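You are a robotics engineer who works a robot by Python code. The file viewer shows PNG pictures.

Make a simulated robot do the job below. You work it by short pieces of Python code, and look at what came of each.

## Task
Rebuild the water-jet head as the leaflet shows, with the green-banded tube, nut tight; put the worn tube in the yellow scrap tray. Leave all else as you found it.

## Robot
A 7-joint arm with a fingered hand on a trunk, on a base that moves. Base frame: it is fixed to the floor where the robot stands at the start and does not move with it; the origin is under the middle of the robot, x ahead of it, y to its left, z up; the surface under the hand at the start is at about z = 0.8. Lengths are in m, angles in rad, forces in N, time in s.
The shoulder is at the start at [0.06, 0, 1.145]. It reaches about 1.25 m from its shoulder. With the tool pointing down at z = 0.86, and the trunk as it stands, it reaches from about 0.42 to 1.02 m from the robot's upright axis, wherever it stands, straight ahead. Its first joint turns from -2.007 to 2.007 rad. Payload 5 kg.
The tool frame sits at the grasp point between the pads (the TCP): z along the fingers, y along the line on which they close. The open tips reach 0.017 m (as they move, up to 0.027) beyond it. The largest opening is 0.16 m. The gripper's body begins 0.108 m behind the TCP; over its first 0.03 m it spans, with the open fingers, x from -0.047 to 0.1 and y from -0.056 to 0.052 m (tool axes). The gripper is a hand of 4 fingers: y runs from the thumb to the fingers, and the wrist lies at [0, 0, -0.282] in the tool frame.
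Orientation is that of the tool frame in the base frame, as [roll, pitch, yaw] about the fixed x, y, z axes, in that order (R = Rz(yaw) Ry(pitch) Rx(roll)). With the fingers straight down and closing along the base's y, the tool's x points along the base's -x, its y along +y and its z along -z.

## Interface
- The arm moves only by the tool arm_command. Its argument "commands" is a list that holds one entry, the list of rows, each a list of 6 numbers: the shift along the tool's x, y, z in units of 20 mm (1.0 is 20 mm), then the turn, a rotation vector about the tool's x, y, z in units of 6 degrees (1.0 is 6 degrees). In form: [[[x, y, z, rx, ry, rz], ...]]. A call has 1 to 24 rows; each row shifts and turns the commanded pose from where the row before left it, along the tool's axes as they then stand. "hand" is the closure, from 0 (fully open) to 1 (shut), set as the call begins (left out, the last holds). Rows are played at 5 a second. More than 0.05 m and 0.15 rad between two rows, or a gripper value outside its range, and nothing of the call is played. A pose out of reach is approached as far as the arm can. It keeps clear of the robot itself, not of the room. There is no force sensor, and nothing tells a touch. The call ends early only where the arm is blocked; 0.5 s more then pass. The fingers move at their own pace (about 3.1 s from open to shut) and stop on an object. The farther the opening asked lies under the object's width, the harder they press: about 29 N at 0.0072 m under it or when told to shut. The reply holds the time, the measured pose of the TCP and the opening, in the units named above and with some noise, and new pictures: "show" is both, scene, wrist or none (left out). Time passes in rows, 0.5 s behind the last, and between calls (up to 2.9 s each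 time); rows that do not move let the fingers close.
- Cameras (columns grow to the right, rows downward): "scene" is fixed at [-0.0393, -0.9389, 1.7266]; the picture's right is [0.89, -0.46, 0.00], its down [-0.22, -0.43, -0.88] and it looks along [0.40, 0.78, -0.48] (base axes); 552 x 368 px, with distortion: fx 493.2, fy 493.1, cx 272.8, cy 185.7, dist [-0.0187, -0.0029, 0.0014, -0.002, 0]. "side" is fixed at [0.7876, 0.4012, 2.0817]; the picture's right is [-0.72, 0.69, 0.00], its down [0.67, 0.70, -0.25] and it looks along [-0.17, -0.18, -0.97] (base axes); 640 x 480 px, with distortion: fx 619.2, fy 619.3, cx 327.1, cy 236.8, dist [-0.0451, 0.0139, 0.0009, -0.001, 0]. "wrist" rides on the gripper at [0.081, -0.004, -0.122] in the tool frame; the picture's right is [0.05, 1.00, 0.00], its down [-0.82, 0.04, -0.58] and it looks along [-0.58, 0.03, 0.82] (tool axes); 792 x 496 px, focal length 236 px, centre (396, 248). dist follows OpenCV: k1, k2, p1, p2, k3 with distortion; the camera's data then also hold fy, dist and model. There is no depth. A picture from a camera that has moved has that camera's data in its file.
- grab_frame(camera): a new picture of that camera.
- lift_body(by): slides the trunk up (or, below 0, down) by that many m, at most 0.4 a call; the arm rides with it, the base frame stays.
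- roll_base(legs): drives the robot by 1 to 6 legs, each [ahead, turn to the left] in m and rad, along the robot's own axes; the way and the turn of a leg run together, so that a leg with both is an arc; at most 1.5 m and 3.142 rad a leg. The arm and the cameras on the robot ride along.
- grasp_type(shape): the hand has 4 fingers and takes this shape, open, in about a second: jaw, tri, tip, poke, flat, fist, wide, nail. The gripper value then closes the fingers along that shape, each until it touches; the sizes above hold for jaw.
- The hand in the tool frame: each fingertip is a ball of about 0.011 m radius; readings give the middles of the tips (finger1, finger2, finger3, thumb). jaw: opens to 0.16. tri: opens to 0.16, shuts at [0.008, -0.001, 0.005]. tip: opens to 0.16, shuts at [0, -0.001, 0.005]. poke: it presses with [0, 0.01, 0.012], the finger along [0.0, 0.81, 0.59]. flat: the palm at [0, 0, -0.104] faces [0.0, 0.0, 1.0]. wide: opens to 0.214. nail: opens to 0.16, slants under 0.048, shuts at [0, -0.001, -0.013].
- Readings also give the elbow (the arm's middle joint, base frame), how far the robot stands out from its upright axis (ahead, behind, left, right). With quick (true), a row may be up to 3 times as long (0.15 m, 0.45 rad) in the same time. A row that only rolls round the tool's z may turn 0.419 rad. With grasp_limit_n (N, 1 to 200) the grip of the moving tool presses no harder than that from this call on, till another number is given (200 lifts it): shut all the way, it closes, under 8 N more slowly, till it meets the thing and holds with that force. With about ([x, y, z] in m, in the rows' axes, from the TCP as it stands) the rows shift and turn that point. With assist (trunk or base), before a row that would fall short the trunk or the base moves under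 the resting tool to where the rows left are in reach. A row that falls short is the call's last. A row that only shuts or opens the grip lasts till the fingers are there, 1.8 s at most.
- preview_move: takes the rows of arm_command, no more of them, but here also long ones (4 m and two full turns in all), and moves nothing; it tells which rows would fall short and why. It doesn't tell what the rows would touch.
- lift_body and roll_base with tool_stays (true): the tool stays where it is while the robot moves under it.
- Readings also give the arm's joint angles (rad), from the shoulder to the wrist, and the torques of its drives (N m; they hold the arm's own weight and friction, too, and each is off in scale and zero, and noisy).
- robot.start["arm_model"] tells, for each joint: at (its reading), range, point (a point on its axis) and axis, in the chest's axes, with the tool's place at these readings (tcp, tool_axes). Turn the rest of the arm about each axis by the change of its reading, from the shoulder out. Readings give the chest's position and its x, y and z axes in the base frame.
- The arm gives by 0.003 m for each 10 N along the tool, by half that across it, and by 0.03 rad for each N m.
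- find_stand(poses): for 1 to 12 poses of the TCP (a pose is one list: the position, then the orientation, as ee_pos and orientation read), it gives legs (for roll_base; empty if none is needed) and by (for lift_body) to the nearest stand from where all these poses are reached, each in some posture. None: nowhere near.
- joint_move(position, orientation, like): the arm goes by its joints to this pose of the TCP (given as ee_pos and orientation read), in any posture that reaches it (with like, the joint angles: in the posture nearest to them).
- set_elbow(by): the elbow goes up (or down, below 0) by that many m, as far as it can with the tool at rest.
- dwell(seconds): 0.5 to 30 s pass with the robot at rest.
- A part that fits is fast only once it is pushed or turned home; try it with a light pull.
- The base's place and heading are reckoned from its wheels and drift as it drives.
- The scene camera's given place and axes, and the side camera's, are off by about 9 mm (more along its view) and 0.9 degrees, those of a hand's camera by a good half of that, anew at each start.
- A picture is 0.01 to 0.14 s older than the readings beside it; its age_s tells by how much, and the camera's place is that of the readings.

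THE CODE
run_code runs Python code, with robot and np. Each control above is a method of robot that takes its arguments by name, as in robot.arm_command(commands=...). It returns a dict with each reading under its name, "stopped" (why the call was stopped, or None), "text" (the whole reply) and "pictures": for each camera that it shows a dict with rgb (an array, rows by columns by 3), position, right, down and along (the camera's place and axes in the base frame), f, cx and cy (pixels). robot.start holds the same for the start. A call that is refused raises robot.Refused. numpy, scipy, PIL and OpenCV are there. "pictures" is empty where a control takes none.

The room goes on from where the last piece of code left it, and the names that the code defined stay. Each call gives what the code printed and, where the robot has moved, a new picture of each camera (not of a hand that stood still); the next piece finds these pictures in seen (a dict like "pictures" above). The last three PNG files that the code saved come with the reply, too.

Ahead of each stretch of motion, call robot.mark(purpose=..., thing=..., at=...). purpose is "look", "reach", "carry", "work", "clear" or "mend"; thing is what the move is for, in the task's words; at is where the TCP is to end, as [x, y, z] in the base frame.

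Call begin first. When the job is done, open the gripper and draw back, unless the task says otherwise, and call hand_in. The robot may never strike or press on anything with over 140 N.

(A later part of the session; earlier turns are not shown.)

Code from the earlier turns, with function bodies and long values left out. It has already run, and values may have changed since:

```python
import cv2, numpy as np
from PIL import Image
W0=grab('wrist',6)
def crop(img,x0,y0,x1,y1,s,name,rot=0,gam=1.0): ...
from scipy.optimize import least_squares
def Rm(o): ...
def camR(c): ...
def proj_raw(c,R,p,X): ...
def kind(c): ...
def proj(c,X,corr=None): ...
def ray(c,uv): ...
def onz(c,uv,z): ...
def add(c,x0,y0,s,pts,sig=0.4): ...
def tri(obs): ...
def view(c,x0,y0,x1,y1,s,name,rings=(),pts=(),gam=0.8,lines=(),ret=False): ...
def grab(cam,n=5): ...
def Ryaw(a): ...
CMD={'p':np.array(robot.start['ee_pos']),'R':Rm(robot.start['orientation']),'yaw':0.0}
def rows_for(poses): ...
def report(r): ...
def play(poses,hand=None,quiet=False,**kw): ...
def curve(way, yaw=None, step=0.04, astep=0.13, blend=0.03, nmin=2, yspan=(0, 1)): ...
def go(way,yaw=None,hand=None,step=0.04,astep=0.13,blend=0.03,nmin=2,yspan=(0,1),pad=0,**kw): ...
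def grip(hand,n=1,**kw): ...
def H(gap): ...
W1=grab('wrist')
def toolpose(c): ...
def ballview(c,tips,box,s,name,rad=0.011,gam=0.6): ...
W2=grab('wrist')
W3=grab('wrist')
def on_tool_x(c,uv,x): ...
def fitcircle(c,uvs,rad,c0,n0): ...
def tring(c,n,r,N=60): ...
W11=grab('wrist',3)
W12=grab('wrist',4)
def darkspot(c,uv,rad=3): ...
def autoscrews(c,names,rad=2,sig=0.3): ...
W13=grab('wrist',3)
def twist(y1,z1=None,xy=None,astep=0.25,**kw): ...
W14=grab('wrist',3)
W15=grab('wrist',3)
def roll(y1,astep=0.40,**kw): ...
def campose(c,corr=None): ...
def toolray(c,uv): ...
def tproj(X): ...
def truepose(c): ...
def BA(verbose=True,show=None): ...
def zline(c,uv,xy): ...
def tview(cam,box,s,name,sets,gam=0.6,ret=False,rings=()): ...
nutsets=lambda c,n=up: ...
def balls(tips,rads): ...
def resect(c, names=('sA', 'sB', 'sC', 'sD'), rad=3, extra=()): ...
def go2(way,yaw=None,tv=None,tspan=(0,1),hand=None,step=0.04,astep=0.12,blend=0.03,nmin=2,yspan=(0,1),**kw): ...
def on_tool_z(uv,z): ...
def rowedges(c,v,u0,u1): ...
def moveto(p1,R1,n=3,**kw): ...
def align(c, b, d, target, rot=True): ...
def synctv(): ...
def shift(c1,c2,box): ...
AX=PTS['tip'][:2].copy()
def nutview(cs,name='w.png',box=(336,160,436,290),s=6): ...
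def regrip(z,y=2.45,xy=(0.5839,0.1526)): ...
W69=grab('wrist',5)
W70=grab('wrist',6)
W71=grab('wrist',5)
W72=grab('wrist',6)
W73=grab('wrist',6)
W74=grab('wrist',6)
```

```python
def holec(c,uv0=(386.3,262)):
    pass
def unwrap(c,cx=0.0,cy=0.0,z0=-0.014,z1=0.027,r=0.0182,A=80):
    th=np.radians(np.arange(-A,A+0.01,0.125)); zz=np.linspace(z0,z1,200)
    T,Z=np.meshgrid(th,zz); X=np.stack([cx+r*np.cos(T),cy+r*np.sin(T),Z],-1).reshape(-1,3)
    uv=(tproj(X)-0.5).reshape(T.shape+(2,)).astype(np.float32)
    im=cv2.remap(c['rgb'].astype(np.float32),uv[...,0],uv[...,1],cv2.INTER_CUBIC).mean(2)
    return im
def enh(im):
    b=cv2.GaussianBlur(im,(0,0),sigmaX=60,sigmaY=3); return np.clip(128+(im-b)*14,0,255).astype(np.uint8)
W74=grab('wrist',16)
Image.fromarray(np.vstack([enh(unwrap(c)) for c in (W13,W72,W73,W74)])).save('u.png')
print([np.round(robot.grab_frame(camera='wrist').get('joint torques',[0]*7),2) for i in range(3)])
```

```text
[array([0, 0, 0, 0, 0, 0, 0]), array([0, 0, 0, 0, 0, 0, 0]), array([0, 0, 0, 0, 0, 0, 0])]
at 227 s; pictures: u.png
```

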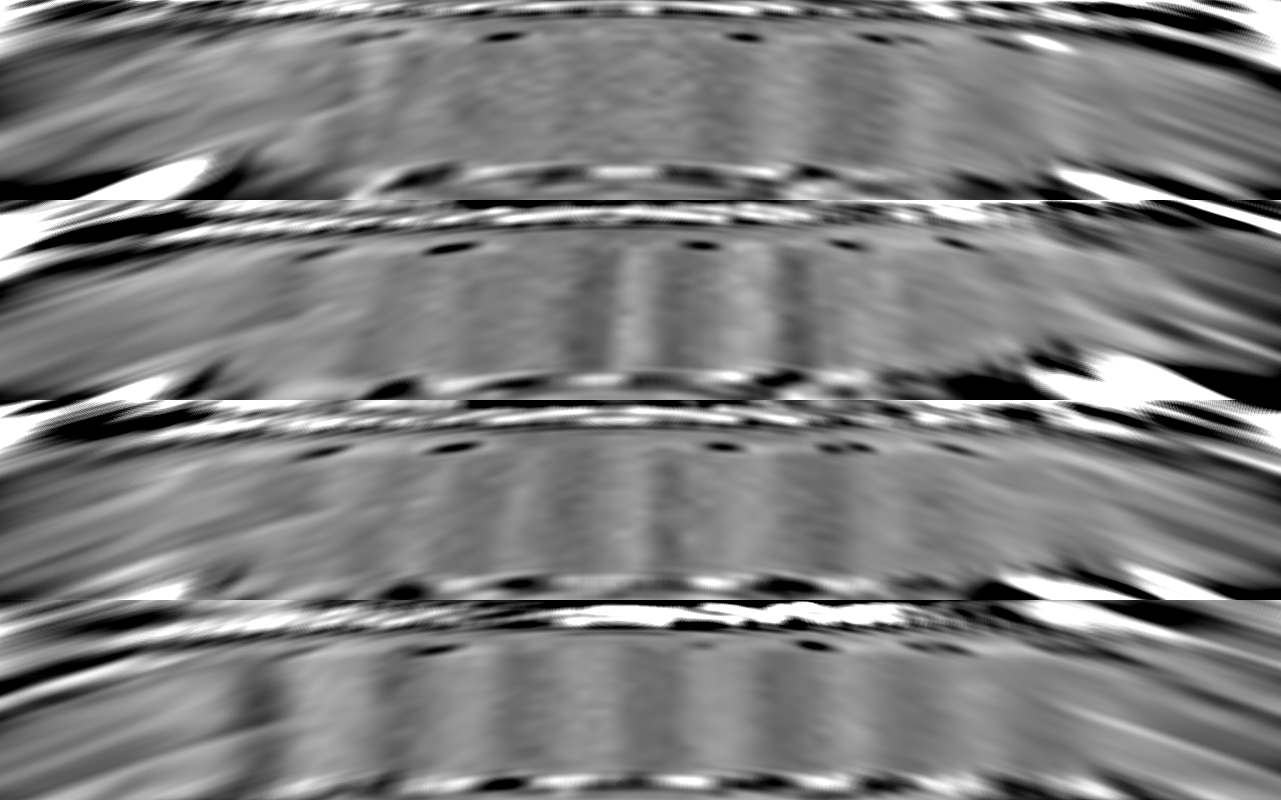

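```python
r=twist(1.05,astep=0.08)
W75=grab('wrist',16)
Image.fromarray(np.vstack([enh(unwrap(c)) for c in (W73,W74,W75)])).save('u.png')
nutview([W74,W75],s=6)
```

```text
t 228.2 stop None pos [0.5853 0.1534 0.934 ] err mm [1.3 0.8 0.2] rot err [-0.0014  0.0037  0.0256] gap 0.0321
   tips [[0.0295, 0.1043, 0.001], [0.0006, 0.0265, 0.0057], [-0.0297, 0.0944, 0.0053], [0.0002, -0.0282, 0.0033]]
   q [0.463, 0.658, 0.934, 2.105, -0.778, 0.775, -1.674] tau [1.44, -30.06, 11.69, -9.34, 0.85, 0.42, 0.48]
at 228 s; pictures: scene, wrist, side, u.png, w.png
```

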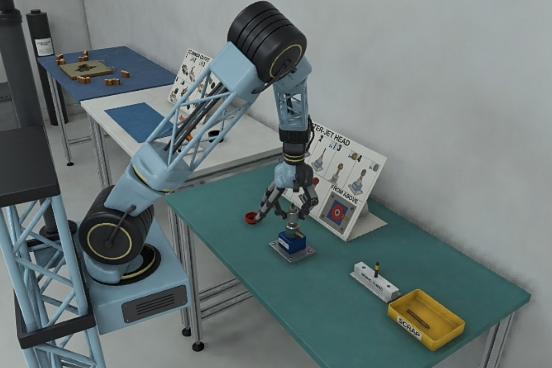

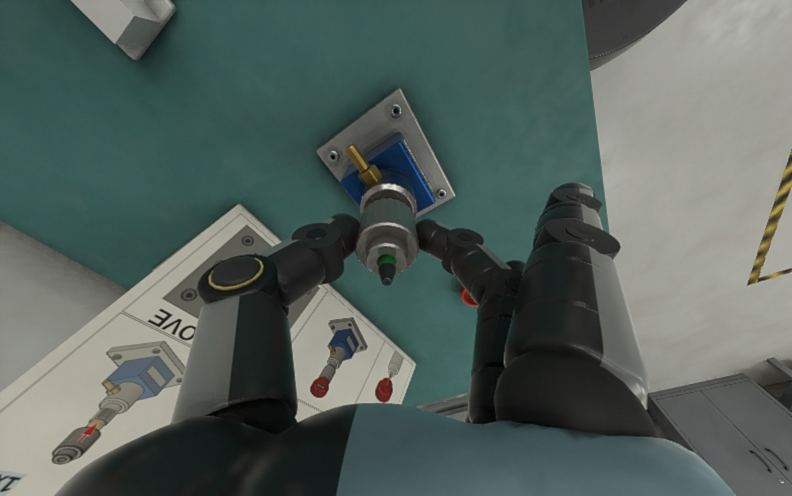

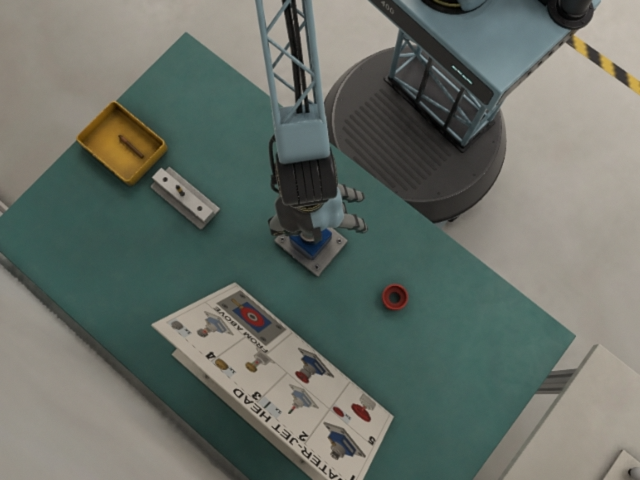

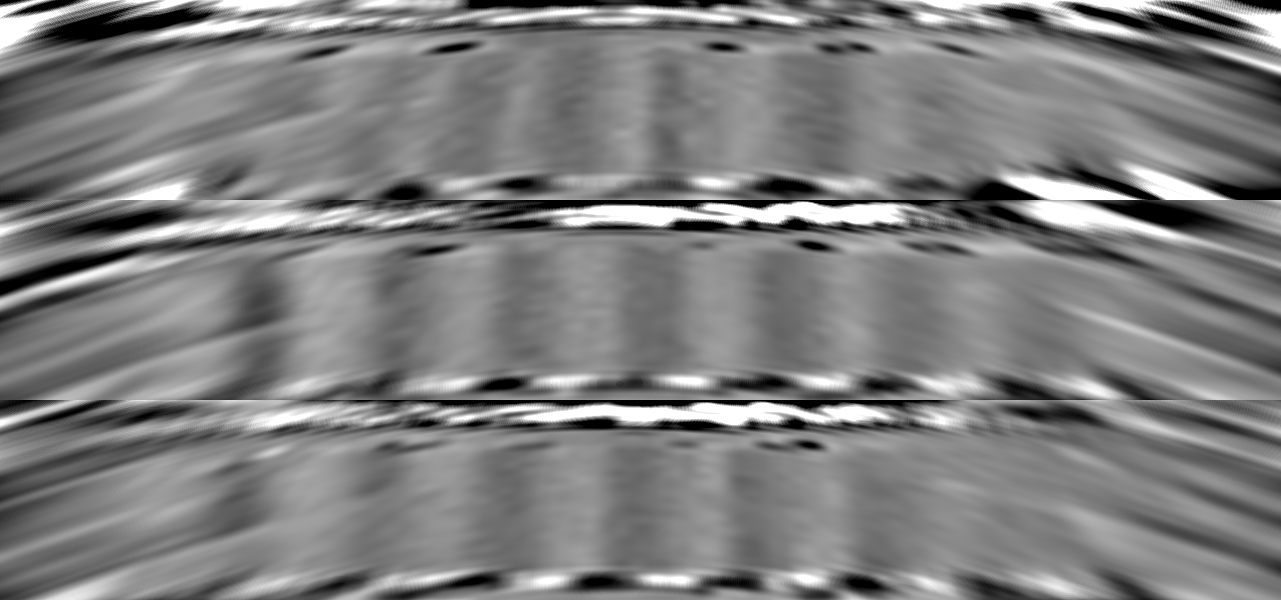

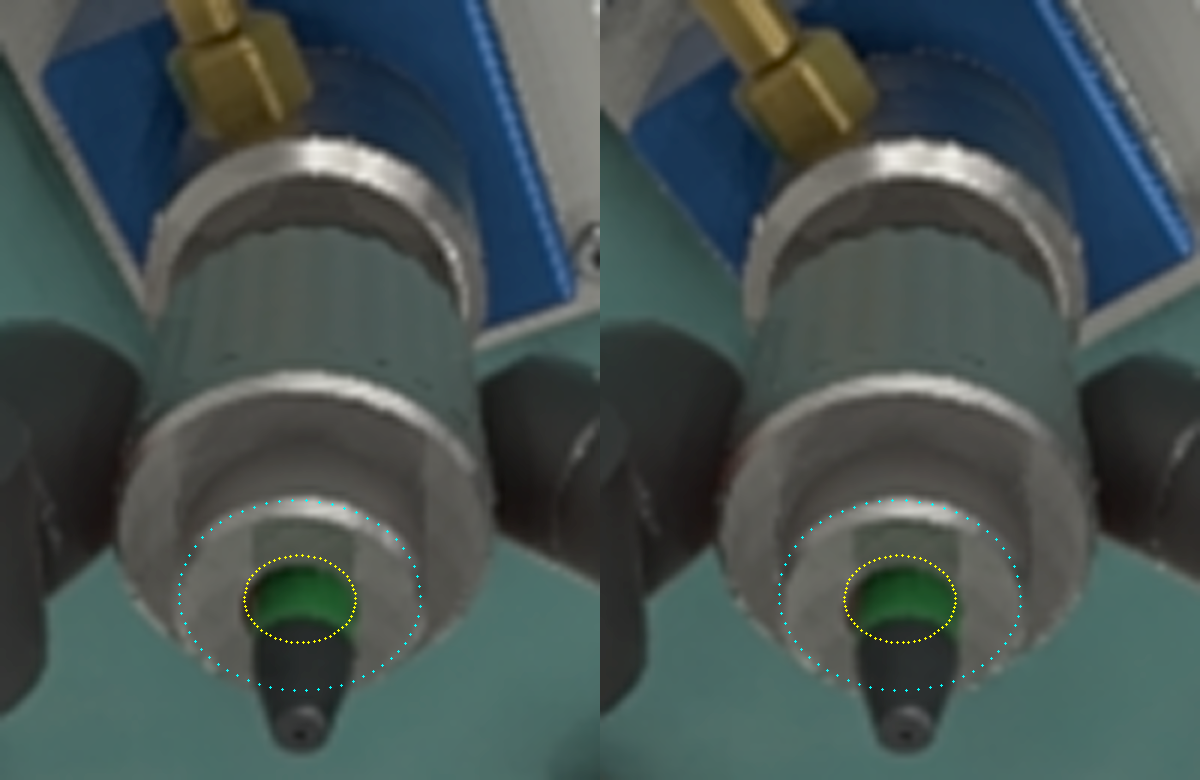

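```python
r=twist(0.85,astep=0.08)
W76=grab('wrist',16)
Image.fromarray(np.vstack([enh(unwrap(c)) for c in (W74,W75,W76)])).save('u.png')
```

```text
t 229.2 stop None pos [0.5814 0.1499 0.9329] err mm [-2.6 -2.7 -0.9] rot err [-0.0012  0.0032  0.0166] gap 0.0322
   tips [[0.0295, 0.1043, 0.001], [0.0006, 0.0265, 0.0057], [-0.0297, 0.0944, 0.0053], [0.0001, -0.0263, 0.0043]]
   q [0.433, 0.63, 0.885, 2.112, -0.733, 0.747, -1.503] tau [-1.14, -30.4, 16.19, -15.11, 0.22, -3.23, 0.29]
at 229 s; pictures: scene, wrist, side, u.png
```

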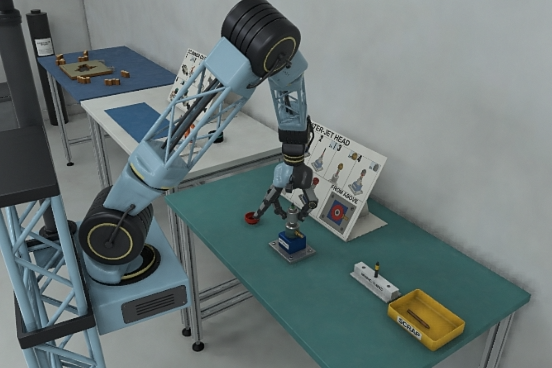

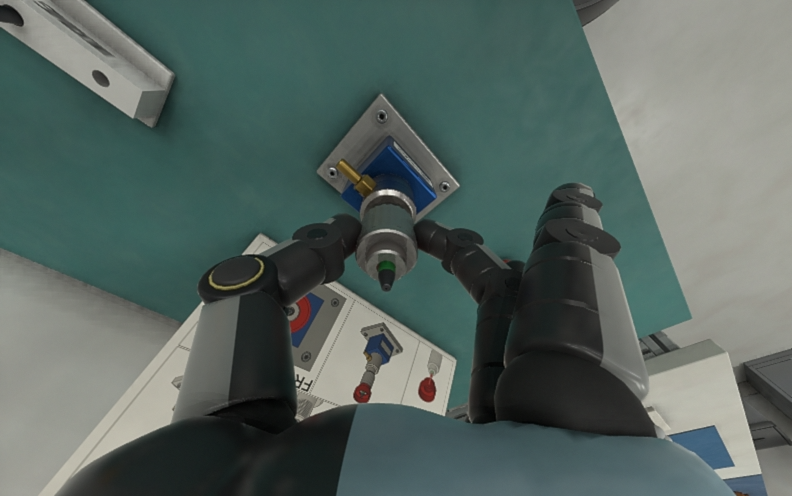

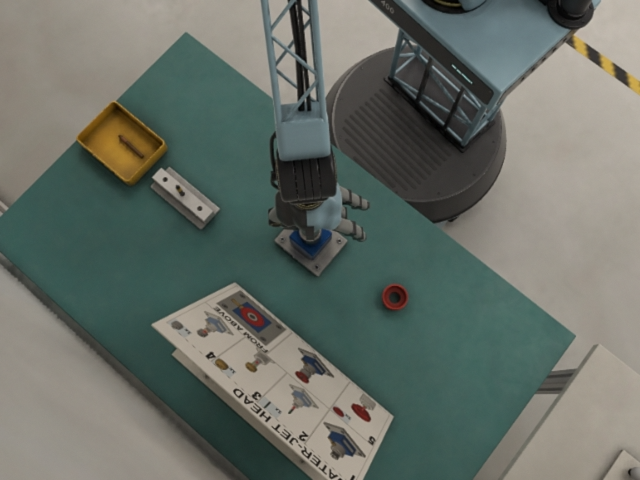

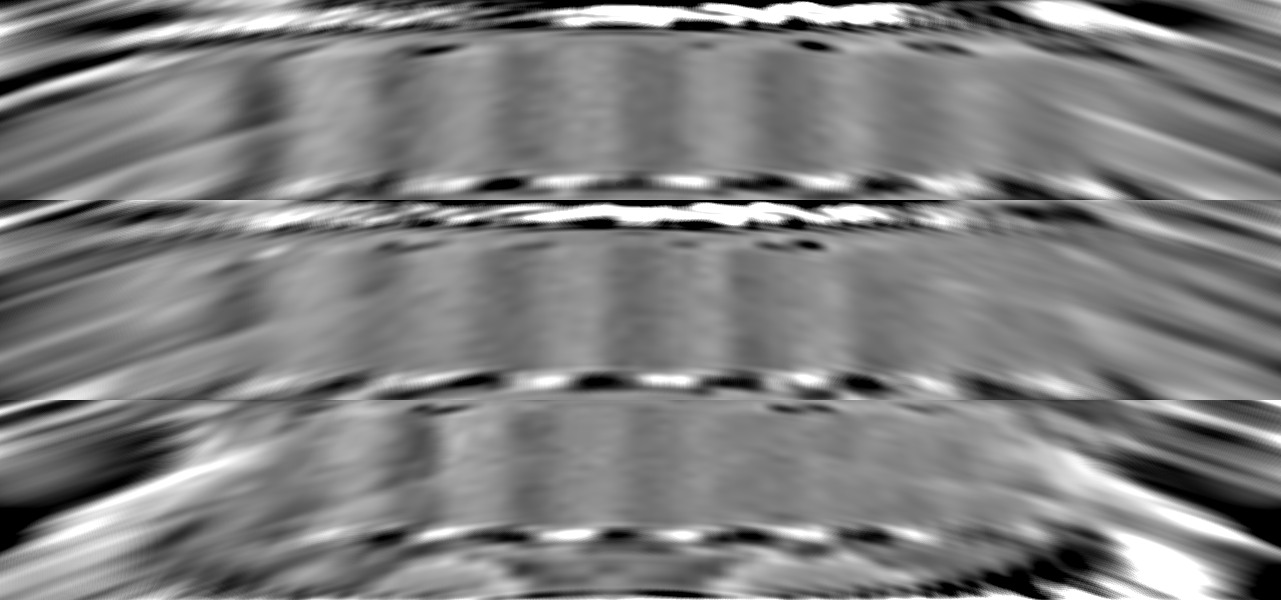

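```python
for c in (W74,W75,W76): resect(c,('sA','sB','sD'))
def unwrapw(c,th0,A=60,z0=0.949,z1=0.905,r=0.0182):
    th=np.radians(th0+np.arange(-A,A+0.01,0.1)); zz=np.linspace(z0,z1,180)
    T,Z=np.meshgrid(th,zz); X=np.stack([AX[0]+r*np.cos(T),AX[1]+r*np.sin(T),Z],-1).reshape(-1,3)
    uv=(proj(c,X)-0.5).reshape(T.shape+(2,)).astype(np.float32)
    return cv2.remap(c['rgb'].astype(np.float32),uv[...,0],uv[...,1],cv2.INTER_CUBIC).mean(2)
Image.fromarray(np.vstack([enh(unwrapw(c,180+60)) for c in (W74,W75,W76)])).save('u.png')
Image.fromarray(np.vstack([enh(unwrap(c)) for c in (W12,W13,W14,W15)])).save('u2.png')
```

```text
resect rms px 0.03 TCP [0.5843 0.1543 0.9337] tilt [ 0.0046 -0.0016] cmd [0.584  0.1526 0.9338]
resect rms px 0.11 TCP [0.5841 0.1534 0.9339] tilt [0.0022 0.001 ] cmd [0.584  0.1526 0.9338]
resect rms px 0.08 TCP [0.5818 0.1506 0.9336] tilt [-0.0011 -0.0022] cmd [0.584  0.1526 0.9338]
at 229 s; pictures: u.png, u2.png
```

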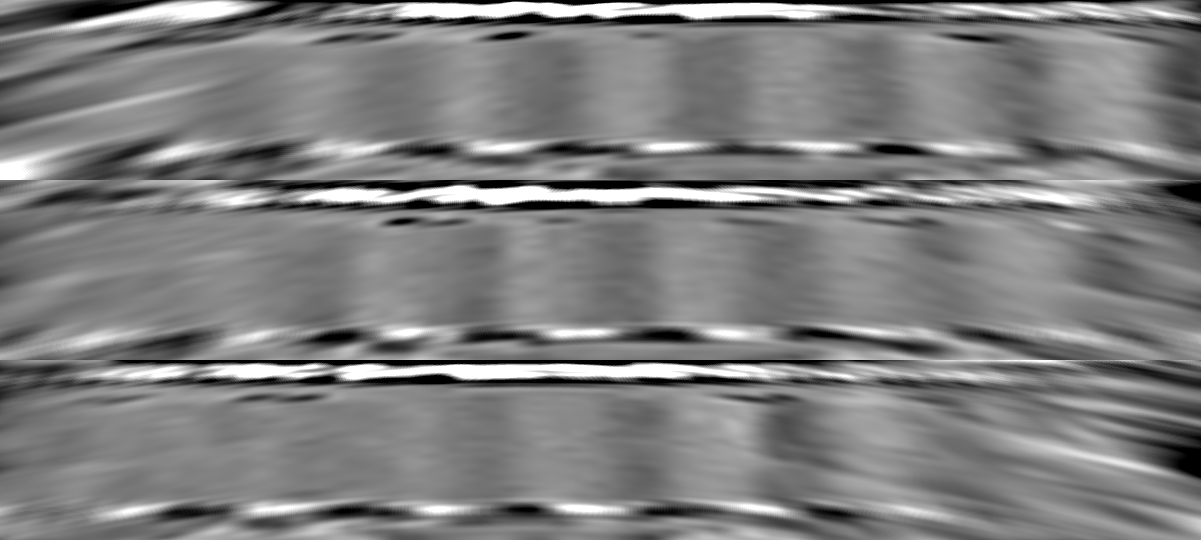

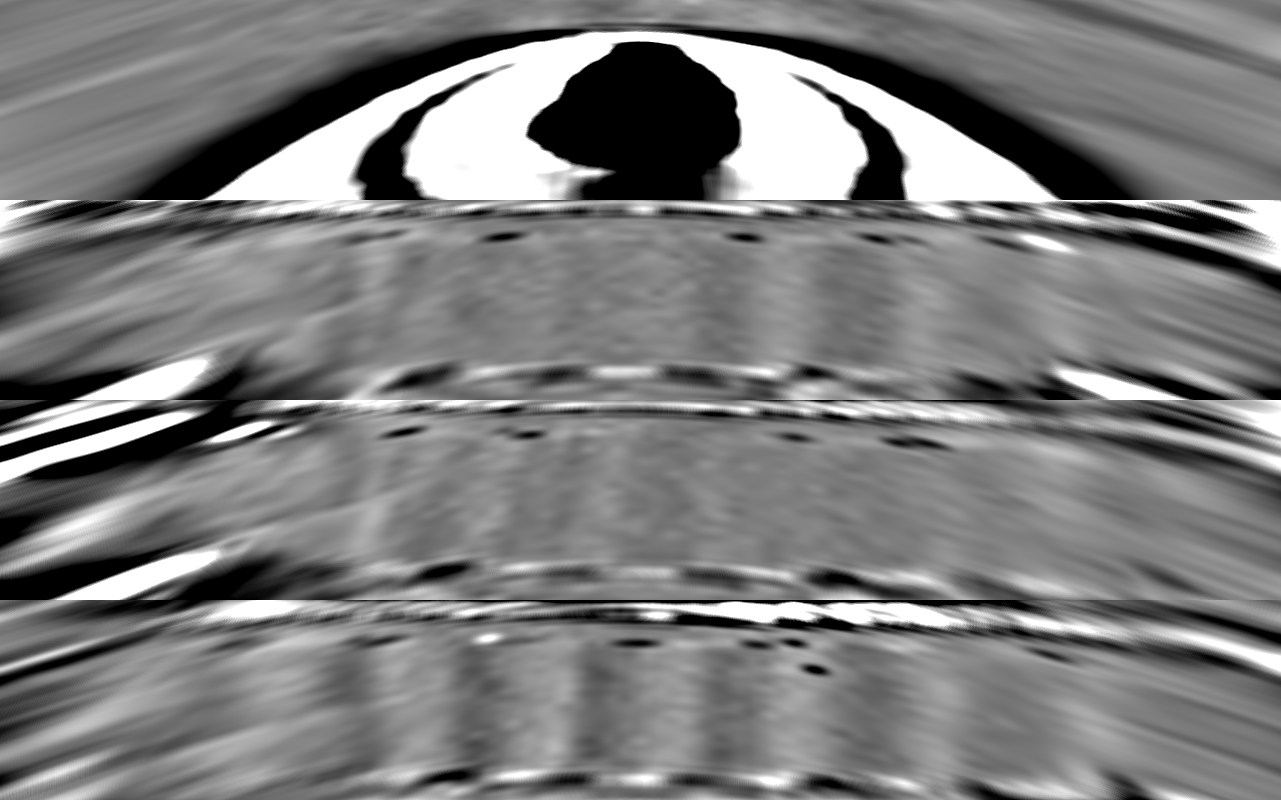

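```python
grip(H(0.048),2)
r=grip(1.0,1)
W77=grab('wrist',16); resect(W77,('sA','sB','sD'))
r=twist(0.78,astep=0.04)
W78=grab('wrist',16); resect(W78,('sA','sB','sD'))
Image.fromarray(np.vstack([enh(unwrapw(c,180+50)) for c in (W74,W75,W76,W77,W78)])).save('u.png')
```

```text
t 231.1 stop None pos [0.5839 0.1525 0.9334] err mm [-0.1 -0.1 -0.4] rot err [ 0.0019 -0.0024  0.0026] gap 0.0481
   tips [[0.0298, 0.1198, -0.011], [0.0, 0.0338, 0.0067], [-0.0305, 0.1237, -0.0157], [0.0002, -0.0374, 0.0045]]
   q [0.428, 0.627, 0.881, 2.11, -0.733, 0.742, -1.491] tau [0.39, -30.2, 12.61, -10.46, 0.17, -0.16, -0.04]
t 233.3 stop None pos [0.5839 0.1525 0.9329] err mm [-0.1 -0.1 -0.9] rot err [0.0018 0.0005 0.0016] gap 0.0326
   tips [[0.0297, 0.1042, 0.0011], [-0.0003, 0.0259, 0.0058], [-0.03, 0.0962, 0.0042], [-0.0001, -0.0281, 0.0032]]
   q [0.428, 0.628, 0.881, 2.11, -0.733, 0.742, -1.489] tau [0.1, -32.11, 14.14, -12.38, 0.06, -0.27, -0.11]
resect rms px 0.08 TCP [0.5838 0.1531 0.9337] tilt [0.0032 0.0024] cmd [0.584  0.1526 0.9338]
t 234.7 stop None pos [0.584  0.1525 0.9331] err mm [ 0.  -0.1 -0.7] rot err [0.004  0.004  0.0096] gap 0.0326
   tips [[0.0303, 0.0949, 0.0052], [-0.0003, 0.0259, 0.0058], [-0.0297, 0.0951, 0.0039], [-0.0001, -0.0281, 0.0032]]
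   q [0.419, 0.623, 0.869, 2.108, -0.716, 0.738, -1.443] tau [1.9, -34.3, 13.54, -12.6, 0.29, 0.32, 0.18]
resect rms px 0.03 TCP [0.5839 0.1535 0.9337] tilt [0.0001 0.0001] cmd [0.584  0.1526 0.9338]
at 235 s; pictures: scene, wrist, side, u.png
```

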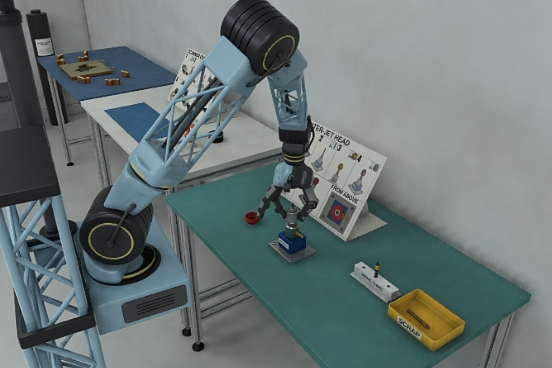

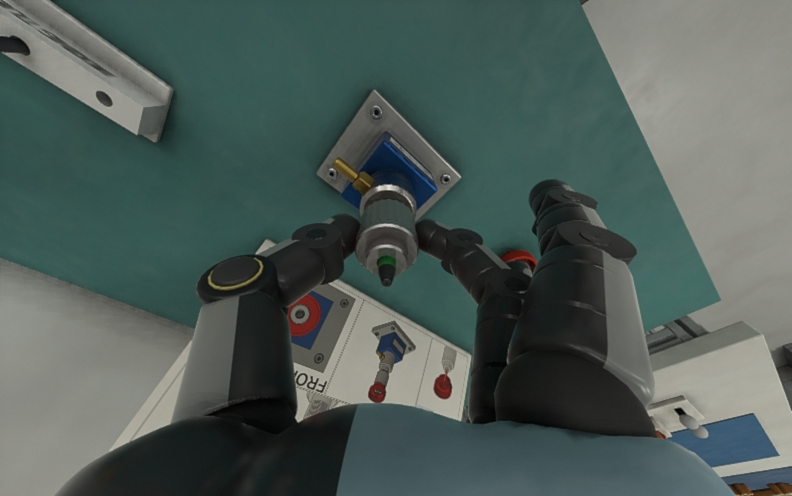

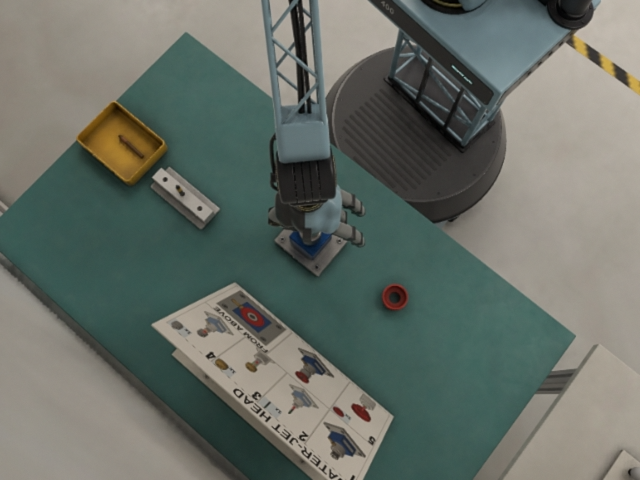

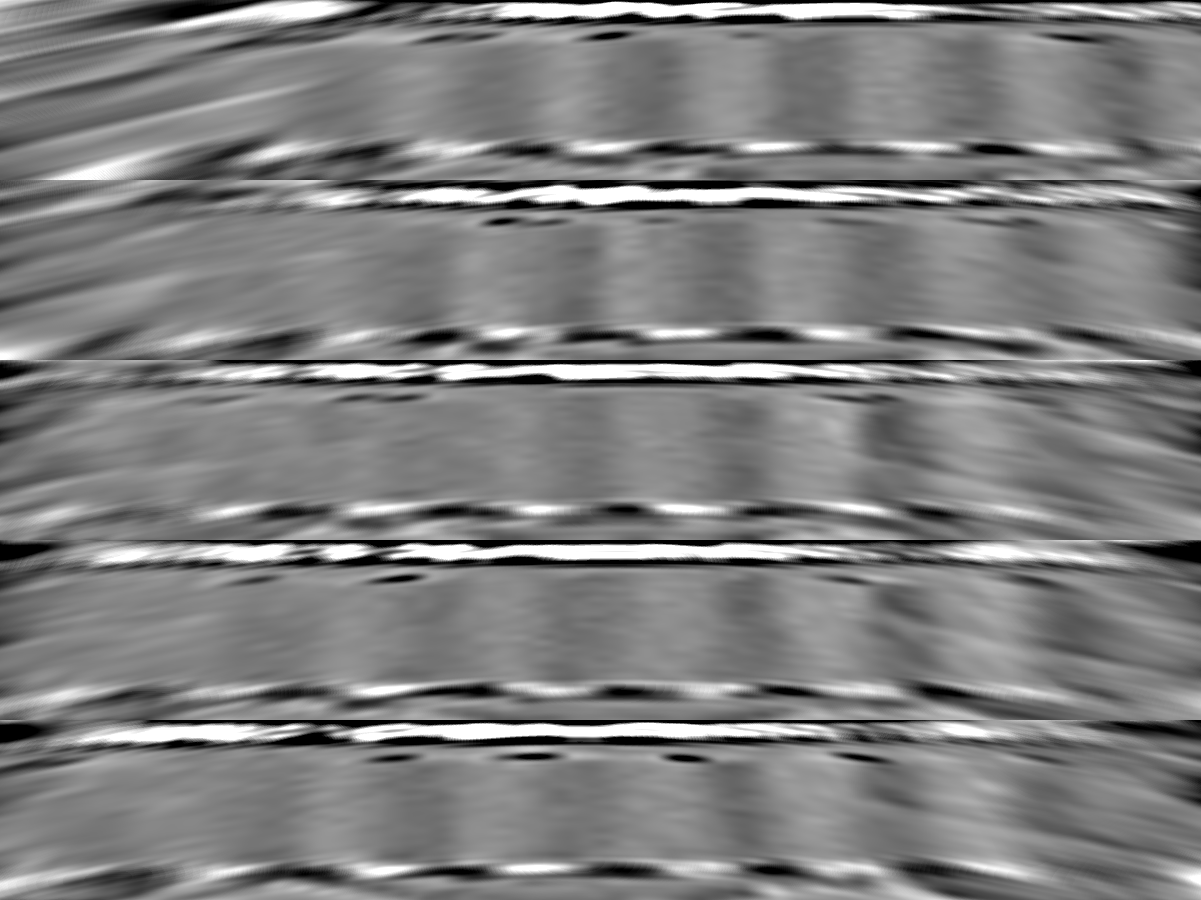

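```python
r=twist(0.69,astep=0.05)
W79=grab('wrist',16); resect(W79,('sA','sB','sD'))
Image.fromarray(np.vstack([enh(unwrapw(c,180+50)) for c in (W75,W76,W77,W78,W79)])).save('u.png')
```

```text
t 235.6 stop None pos [0.5843 0.1529 0.9333] err mm [ 0.3  0.3 -0.5] rot err [0.0012 0.001  0.0176] gap 0.0325
   tips [[0.0303, 0.0949, 0.0052], [0.0002, 0.0242, 0.0058], [-0.0297, 0.0951, 0.0039], [-0.0001, -0.0281, 0.0032]]
   q [0.403, 0.613, 0.846, 2.107, -0.698, 0.73, -1.374] tau [2.09, -31.89, 12.6, -12.04, 0.56, 0.29, 0.31]
resect rms px 0.04 TCP [0.5841 0.1537 0.9334] tilt [0.004 0.   ] cmd [0.584  0.1526 0.9338]
at 236 s; pictures: scene, wrist, side, u.png
```

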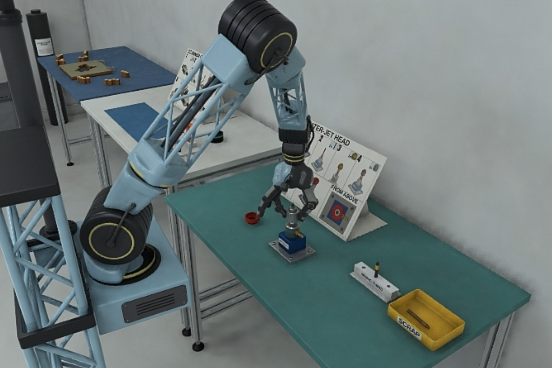

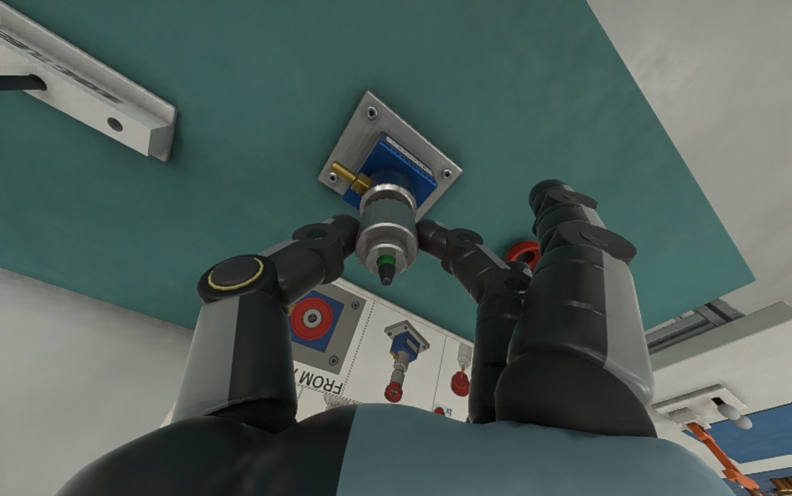

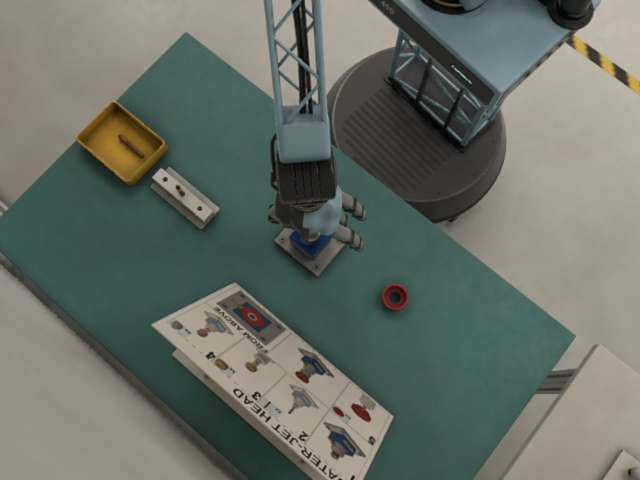

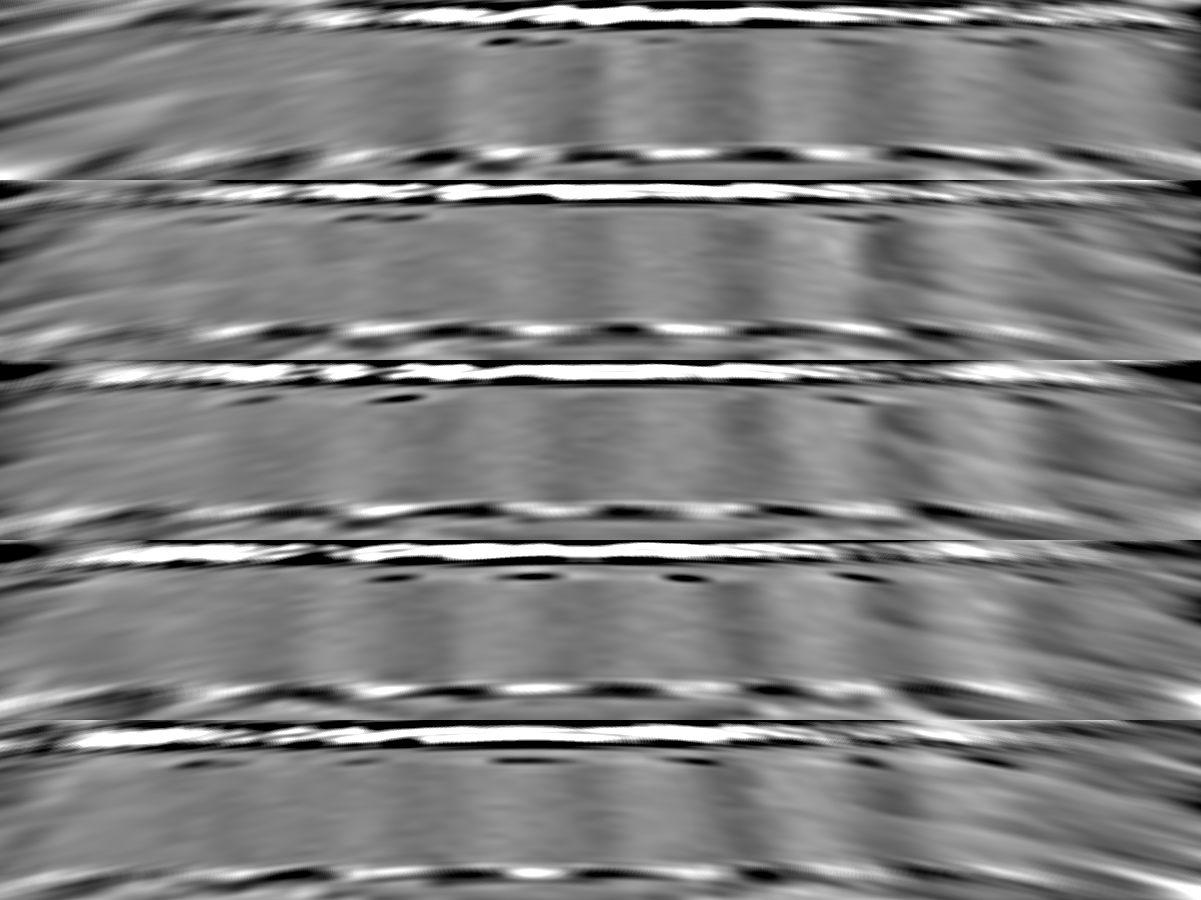

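```python
r=twist(0.59,astep=0.05)
W80=grab('wrist',16); resect(W80,('sA','sB','sD'))
Image.fromarray(np.vstack([enh(unwrapw(c,180+45)) for c in (W75,W77,W78,W79,W80)])).save('u.png')
```

```text
t 236.6 stop None pos [0.5844 0.1527 0.9336] err mm [ 0.4  0.1 -0.2] rot err [0.0027 0.0042 0.0236] gap 0.0326
   tips [[0.0303, 0.0949, 0.0052], [-0.0004, 0.026, 0.006], [-0.0297, 0.0951, 0.0039], [-0.0001, -0.0281, 0.0032]]
   q [0.389, 0.604, 0.826, 2.105, -0.674, 0.723, -1.302] tau [2.37, -31.65, 11.49, -12.15, 0.48, 0.29, 0.4]
resect rms px 0.09 TCP [0.5848 0.1532 0.9337] tilt [-0.0031  0.0046] cmd [0.584  0.1526 0.9338]
at 237 s; pictures: scene, wrist, side, u.png
```

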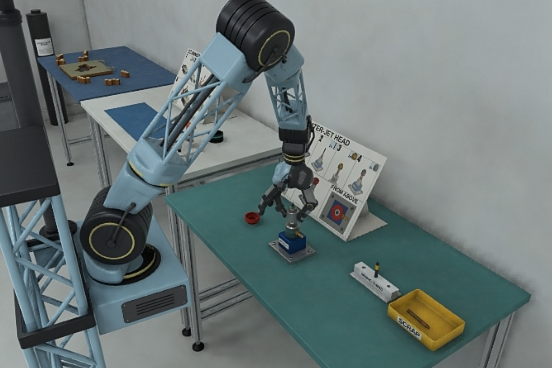

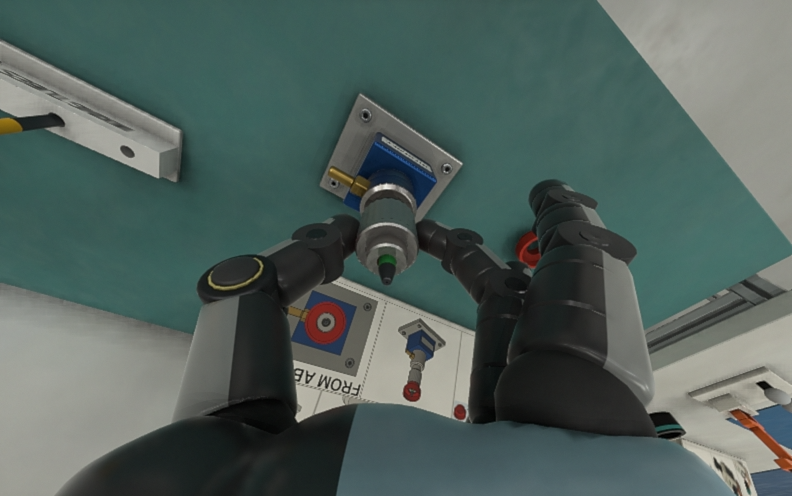

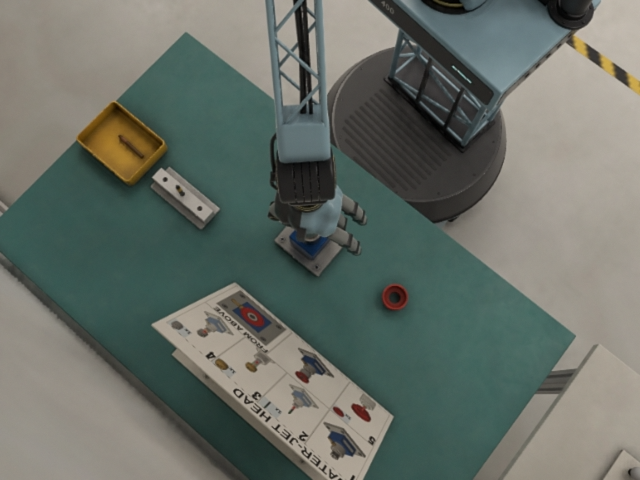

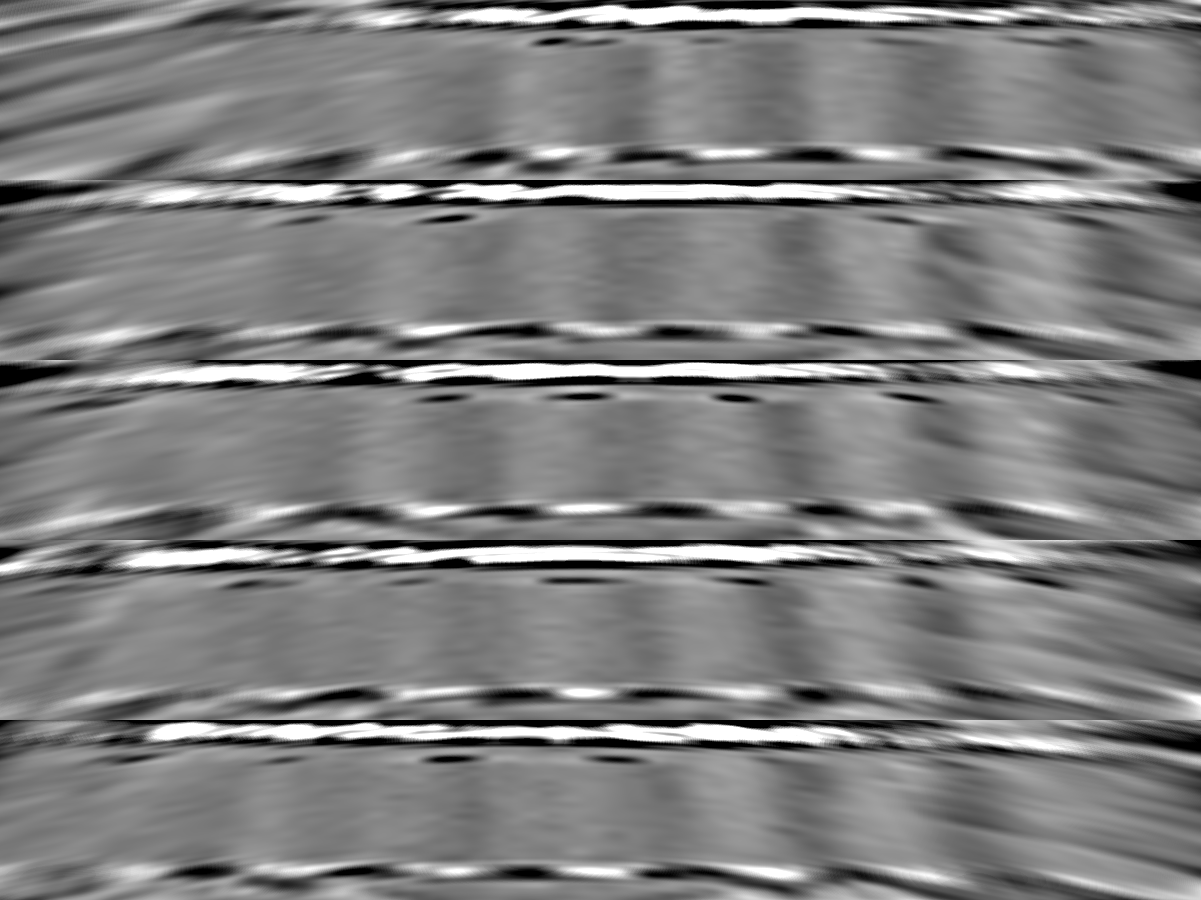

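```python
G=np.array([0.54,0.356])
def gview(c,G,z0=0.80,s=9,half=32,ret=True):
    u,v=proj(c,np.r_[G,z0+0.018])[0].astype(int)
    return view(c,u-half,v-half,u+half,v+half,s,'',rings=[(G[0],G[1],z0+0.023,0.0255),(G[0],G[1],z0+0.0105,0.0255),(G[0],G[1],z0,0.0115)],gam=0.7,ret=True)
D=grab('side',8)
ims=[gview(c,G,s=7) for c in (W74,W11,D)]
print([i.shape for i in ims])
Image.fromarray(np.hstack(ims)).save('g.png')
ims=[view(c,336,170,436,310,5,'',gam=0.7,ret=True) for c in (W1,W2,W3)]
Image.fromarray(np.hstack(ims)).save('g2.png')
for c in (W0,W1,W2,W3): print(np.round(truepose(c)[0],4))
```

```text
[(448, 448, 3), (448, 448, 3), (448, 448, 3)]
[0.5687 0.3558 1.1126]
[0.5825 0.151  1.0187]
[0.5838 0.1526 0.9657]
[0.5844 0.152  0.9669]
at 237 s; pictures: g.png, g2.png
```

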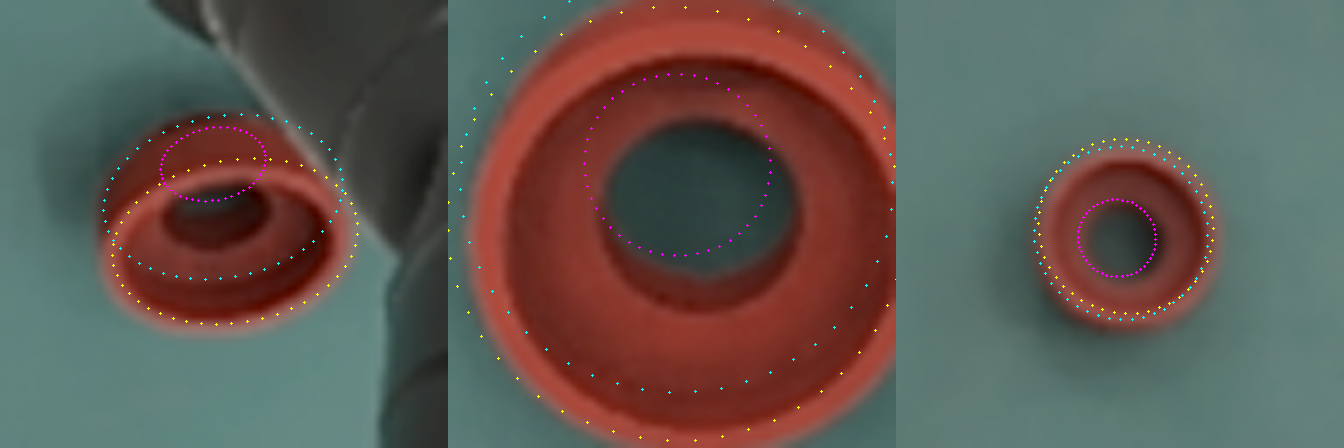

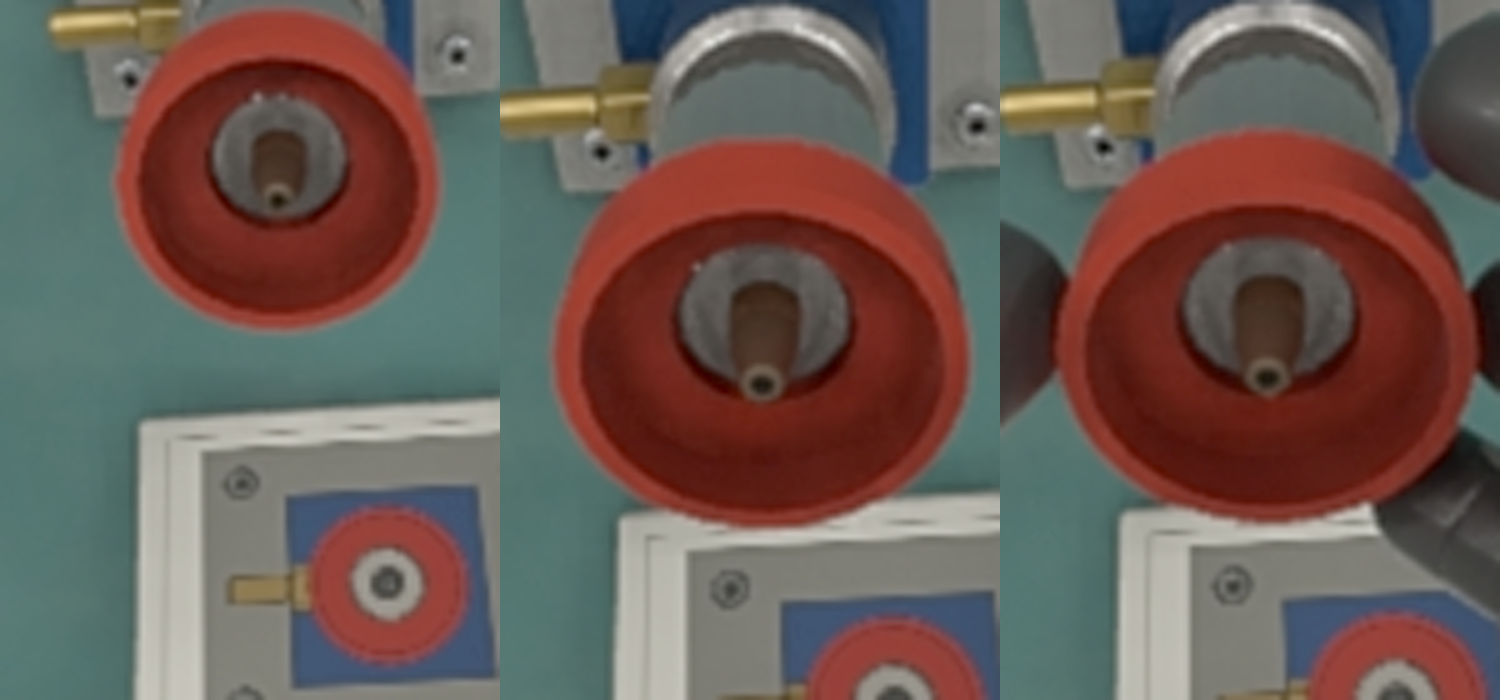

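```python
def redmask(c,box,s=6):
    x0,y0,x1,y1=box; im=cv2.resize(c['rgb'][y0:y1,x0:x1].astype(np.float32),None,fx=s,fy=s,interpolation=cv2.INTER_CUBIC)
    return im[...,0]-im[...,1]
def outline(c,box,thr,s=6):
    m=(redmask(c,box,s)>thr).astype(np.uint8); cs,_=cv2.findContours(m,cv2.RETR_EXTERNAL,cv2.CHAIN_APPROX_NONE); k=max(cs,key=cv2.contourArea)[:,0,:]
    return (k+0.5)/s+np.array(box[:2])
tt=np.linspace(0,2*np.pi,120,endpoint=False)
def hull_res(P,pts):
    h=cv2.convexHull((P*1).astype(np.float32))
    return np.array([cv2.pointPolygonTest(h,(float(u),float(v)),True) for u,v in pts])
def guard_pts(x,y,zt,r=0.0255,h=0.0125):
    return np.vstack([np.stack([x+r*np.cos(tt),y+r*np.sin(tt),z+0*tt],1) for z in (zt,zt-h)])
def fitguard(c,x0,thr=35,half=50,free=(0,1),keep=None):
    u,v=proj(c,np.r_[x0[0],x0[1],x0[2]-0.006])[0].astype(int); o=outline(c,(u-half,v-half,u+half,v+half),thr)[::4]
    if keep is not None: o=o[keep(o)]
    def f(d):
        x=np.array(x0,float); x[list(free)]+=d; return hull_res(proj(c,guard_pts(*x)),o)
    s=least_squares(f,np.zeros(len(free)),diff_step=None,loss='soft_l1',f_scale=0.3,x_scale=1e-3,jac=lambda d:np.stack([(f(d+1e-4*e)-f(d-1e-4*e))/2e-4 for e in np.eye(len(free))],1))
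    x=np.array(x0,float); x[list(free)]+=s.x; print(np.round(x,4),'res',np.round(np.median(np.abs(s.fun)),2)); return x
print(np.round(truepose(W11)[0],4))
fitguard(W11,[0.542,0.358,0.823,0.0255,0.0125],free=(0,1,2))
fitguard(W11,[0.542,0.358,0.823,0.0255,0.0125],free=(0,1,3,4))
fitguard(W74,[0.542,0.358,0.823,0.0255,0.0125],thr=20,half=25,free=(0,1))
fitguard(W1,[AX[0],AX[1],0.9705,0.0255,0.0125],half=45,free=(2,3,4),thr=50)
fitguard(W2,[AX[0],AX[1],0.9705,0.0255,0.0125],half=50,free=(2,3,4),thr=50)
fitguard(W2,[AX[0],AX[1],0.9705,0.0255,0.0125],half=50,free=(0,1,2),thr=50)
```

```text
[0.5504 0.3543 0.8747]
[0.5409 0.3588 0.8252 0.0255 0.0125] res 0.11
[0.5418 0.3589 0.823  0.0259 0.0123] res 0.11
[0.5416 0.3581 0.823  0.0255 0.0125] res 0.39
[0.5841 0.1532 0.9707 0.0255 0.0126] res 0.1
[0.5841 0.1532 0.9706 0.0252 0.0133] res 0.16
[0.5847 0.1533 0.9695 0.0255 0.0125] res 0.17
at 237 s; pictures: none, as the robot has not moved
```

```python
G=np.array([0.5415,0.3586])
robot.mark(purpose='reach',thing='red guard',at=[G[0],G[1],0.8225])
p0=CMD['p'].copy()
poses,y1=curve([(0.584,0.153,1.025),(0.543,0.345,0.99),(G[0]-0.0005,G[1]-0.0005,0.862)],0.0,0.04,0.12,0.05,2,(0.15,0.85))
poses=[(p0,CMD['R'].copy())]*2+poses
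for p,_ in poses: print(np.round(p,3))
r=play(poses,H(0.074)); CMD['yaw']=y1
W81=grab('wrist',6)
print(np.round(truepose(W81)[0],4))
g=fitguard(W81,[G[0],G[1],0.8235,0.0255,0.0125],free=(0,1,2))
g=fitguard(W81,[G[0],G[1],0.8235,0.0255,0.0125],free=(0,1,3,4))
```

```text
[0.584 0.153 0.934]
[0.584 0.153 0.934]
[0.584 0.153 0.946]
[0.584 0.153 0.974]
[0.582 0.164 1.01 ]
[0.574 0.2   1.016]
[0.566 0.237 1.01 ]
[0.558 0.275 1.003]
[0.55  0.312 0.995]
[0.544 0.341 0.971]
[0.542 0.351 0.934]
[0.542 0.355 0.896]
[0.541 0.357 0.871]
[0.541 0.358 0.862]
t 241.9 stop None pos [0.539  0.3568 0.8615] err mm [-2.  -1.3 -0.5] rot err [-0.0036  0.001   0.0036] gap 0.0725
   tips [[0.03, 0.1245, -0.0144], [-0.0007, 0.047, 0.0057], [-0.0298, 0.1241, -0.0158], [0.0003, -0.0486, 0.0038]]
   q [-0.182, 0.723, 0.581, 1.983, -0.661, 0.635, -0.374] tau [0.44, -36.82, 10.72, -10.33, 0.15, -0.25, -0.02]
[0.5413 0.3578 0.8625]
[0.5416 0.3601 0.8259 0.0255 0.0125] res 0.12
[0.5428 0.3601 0.8235 0.0259 0.0119] res 0.1
at 242 s; pictures: scene, wrist, side
```

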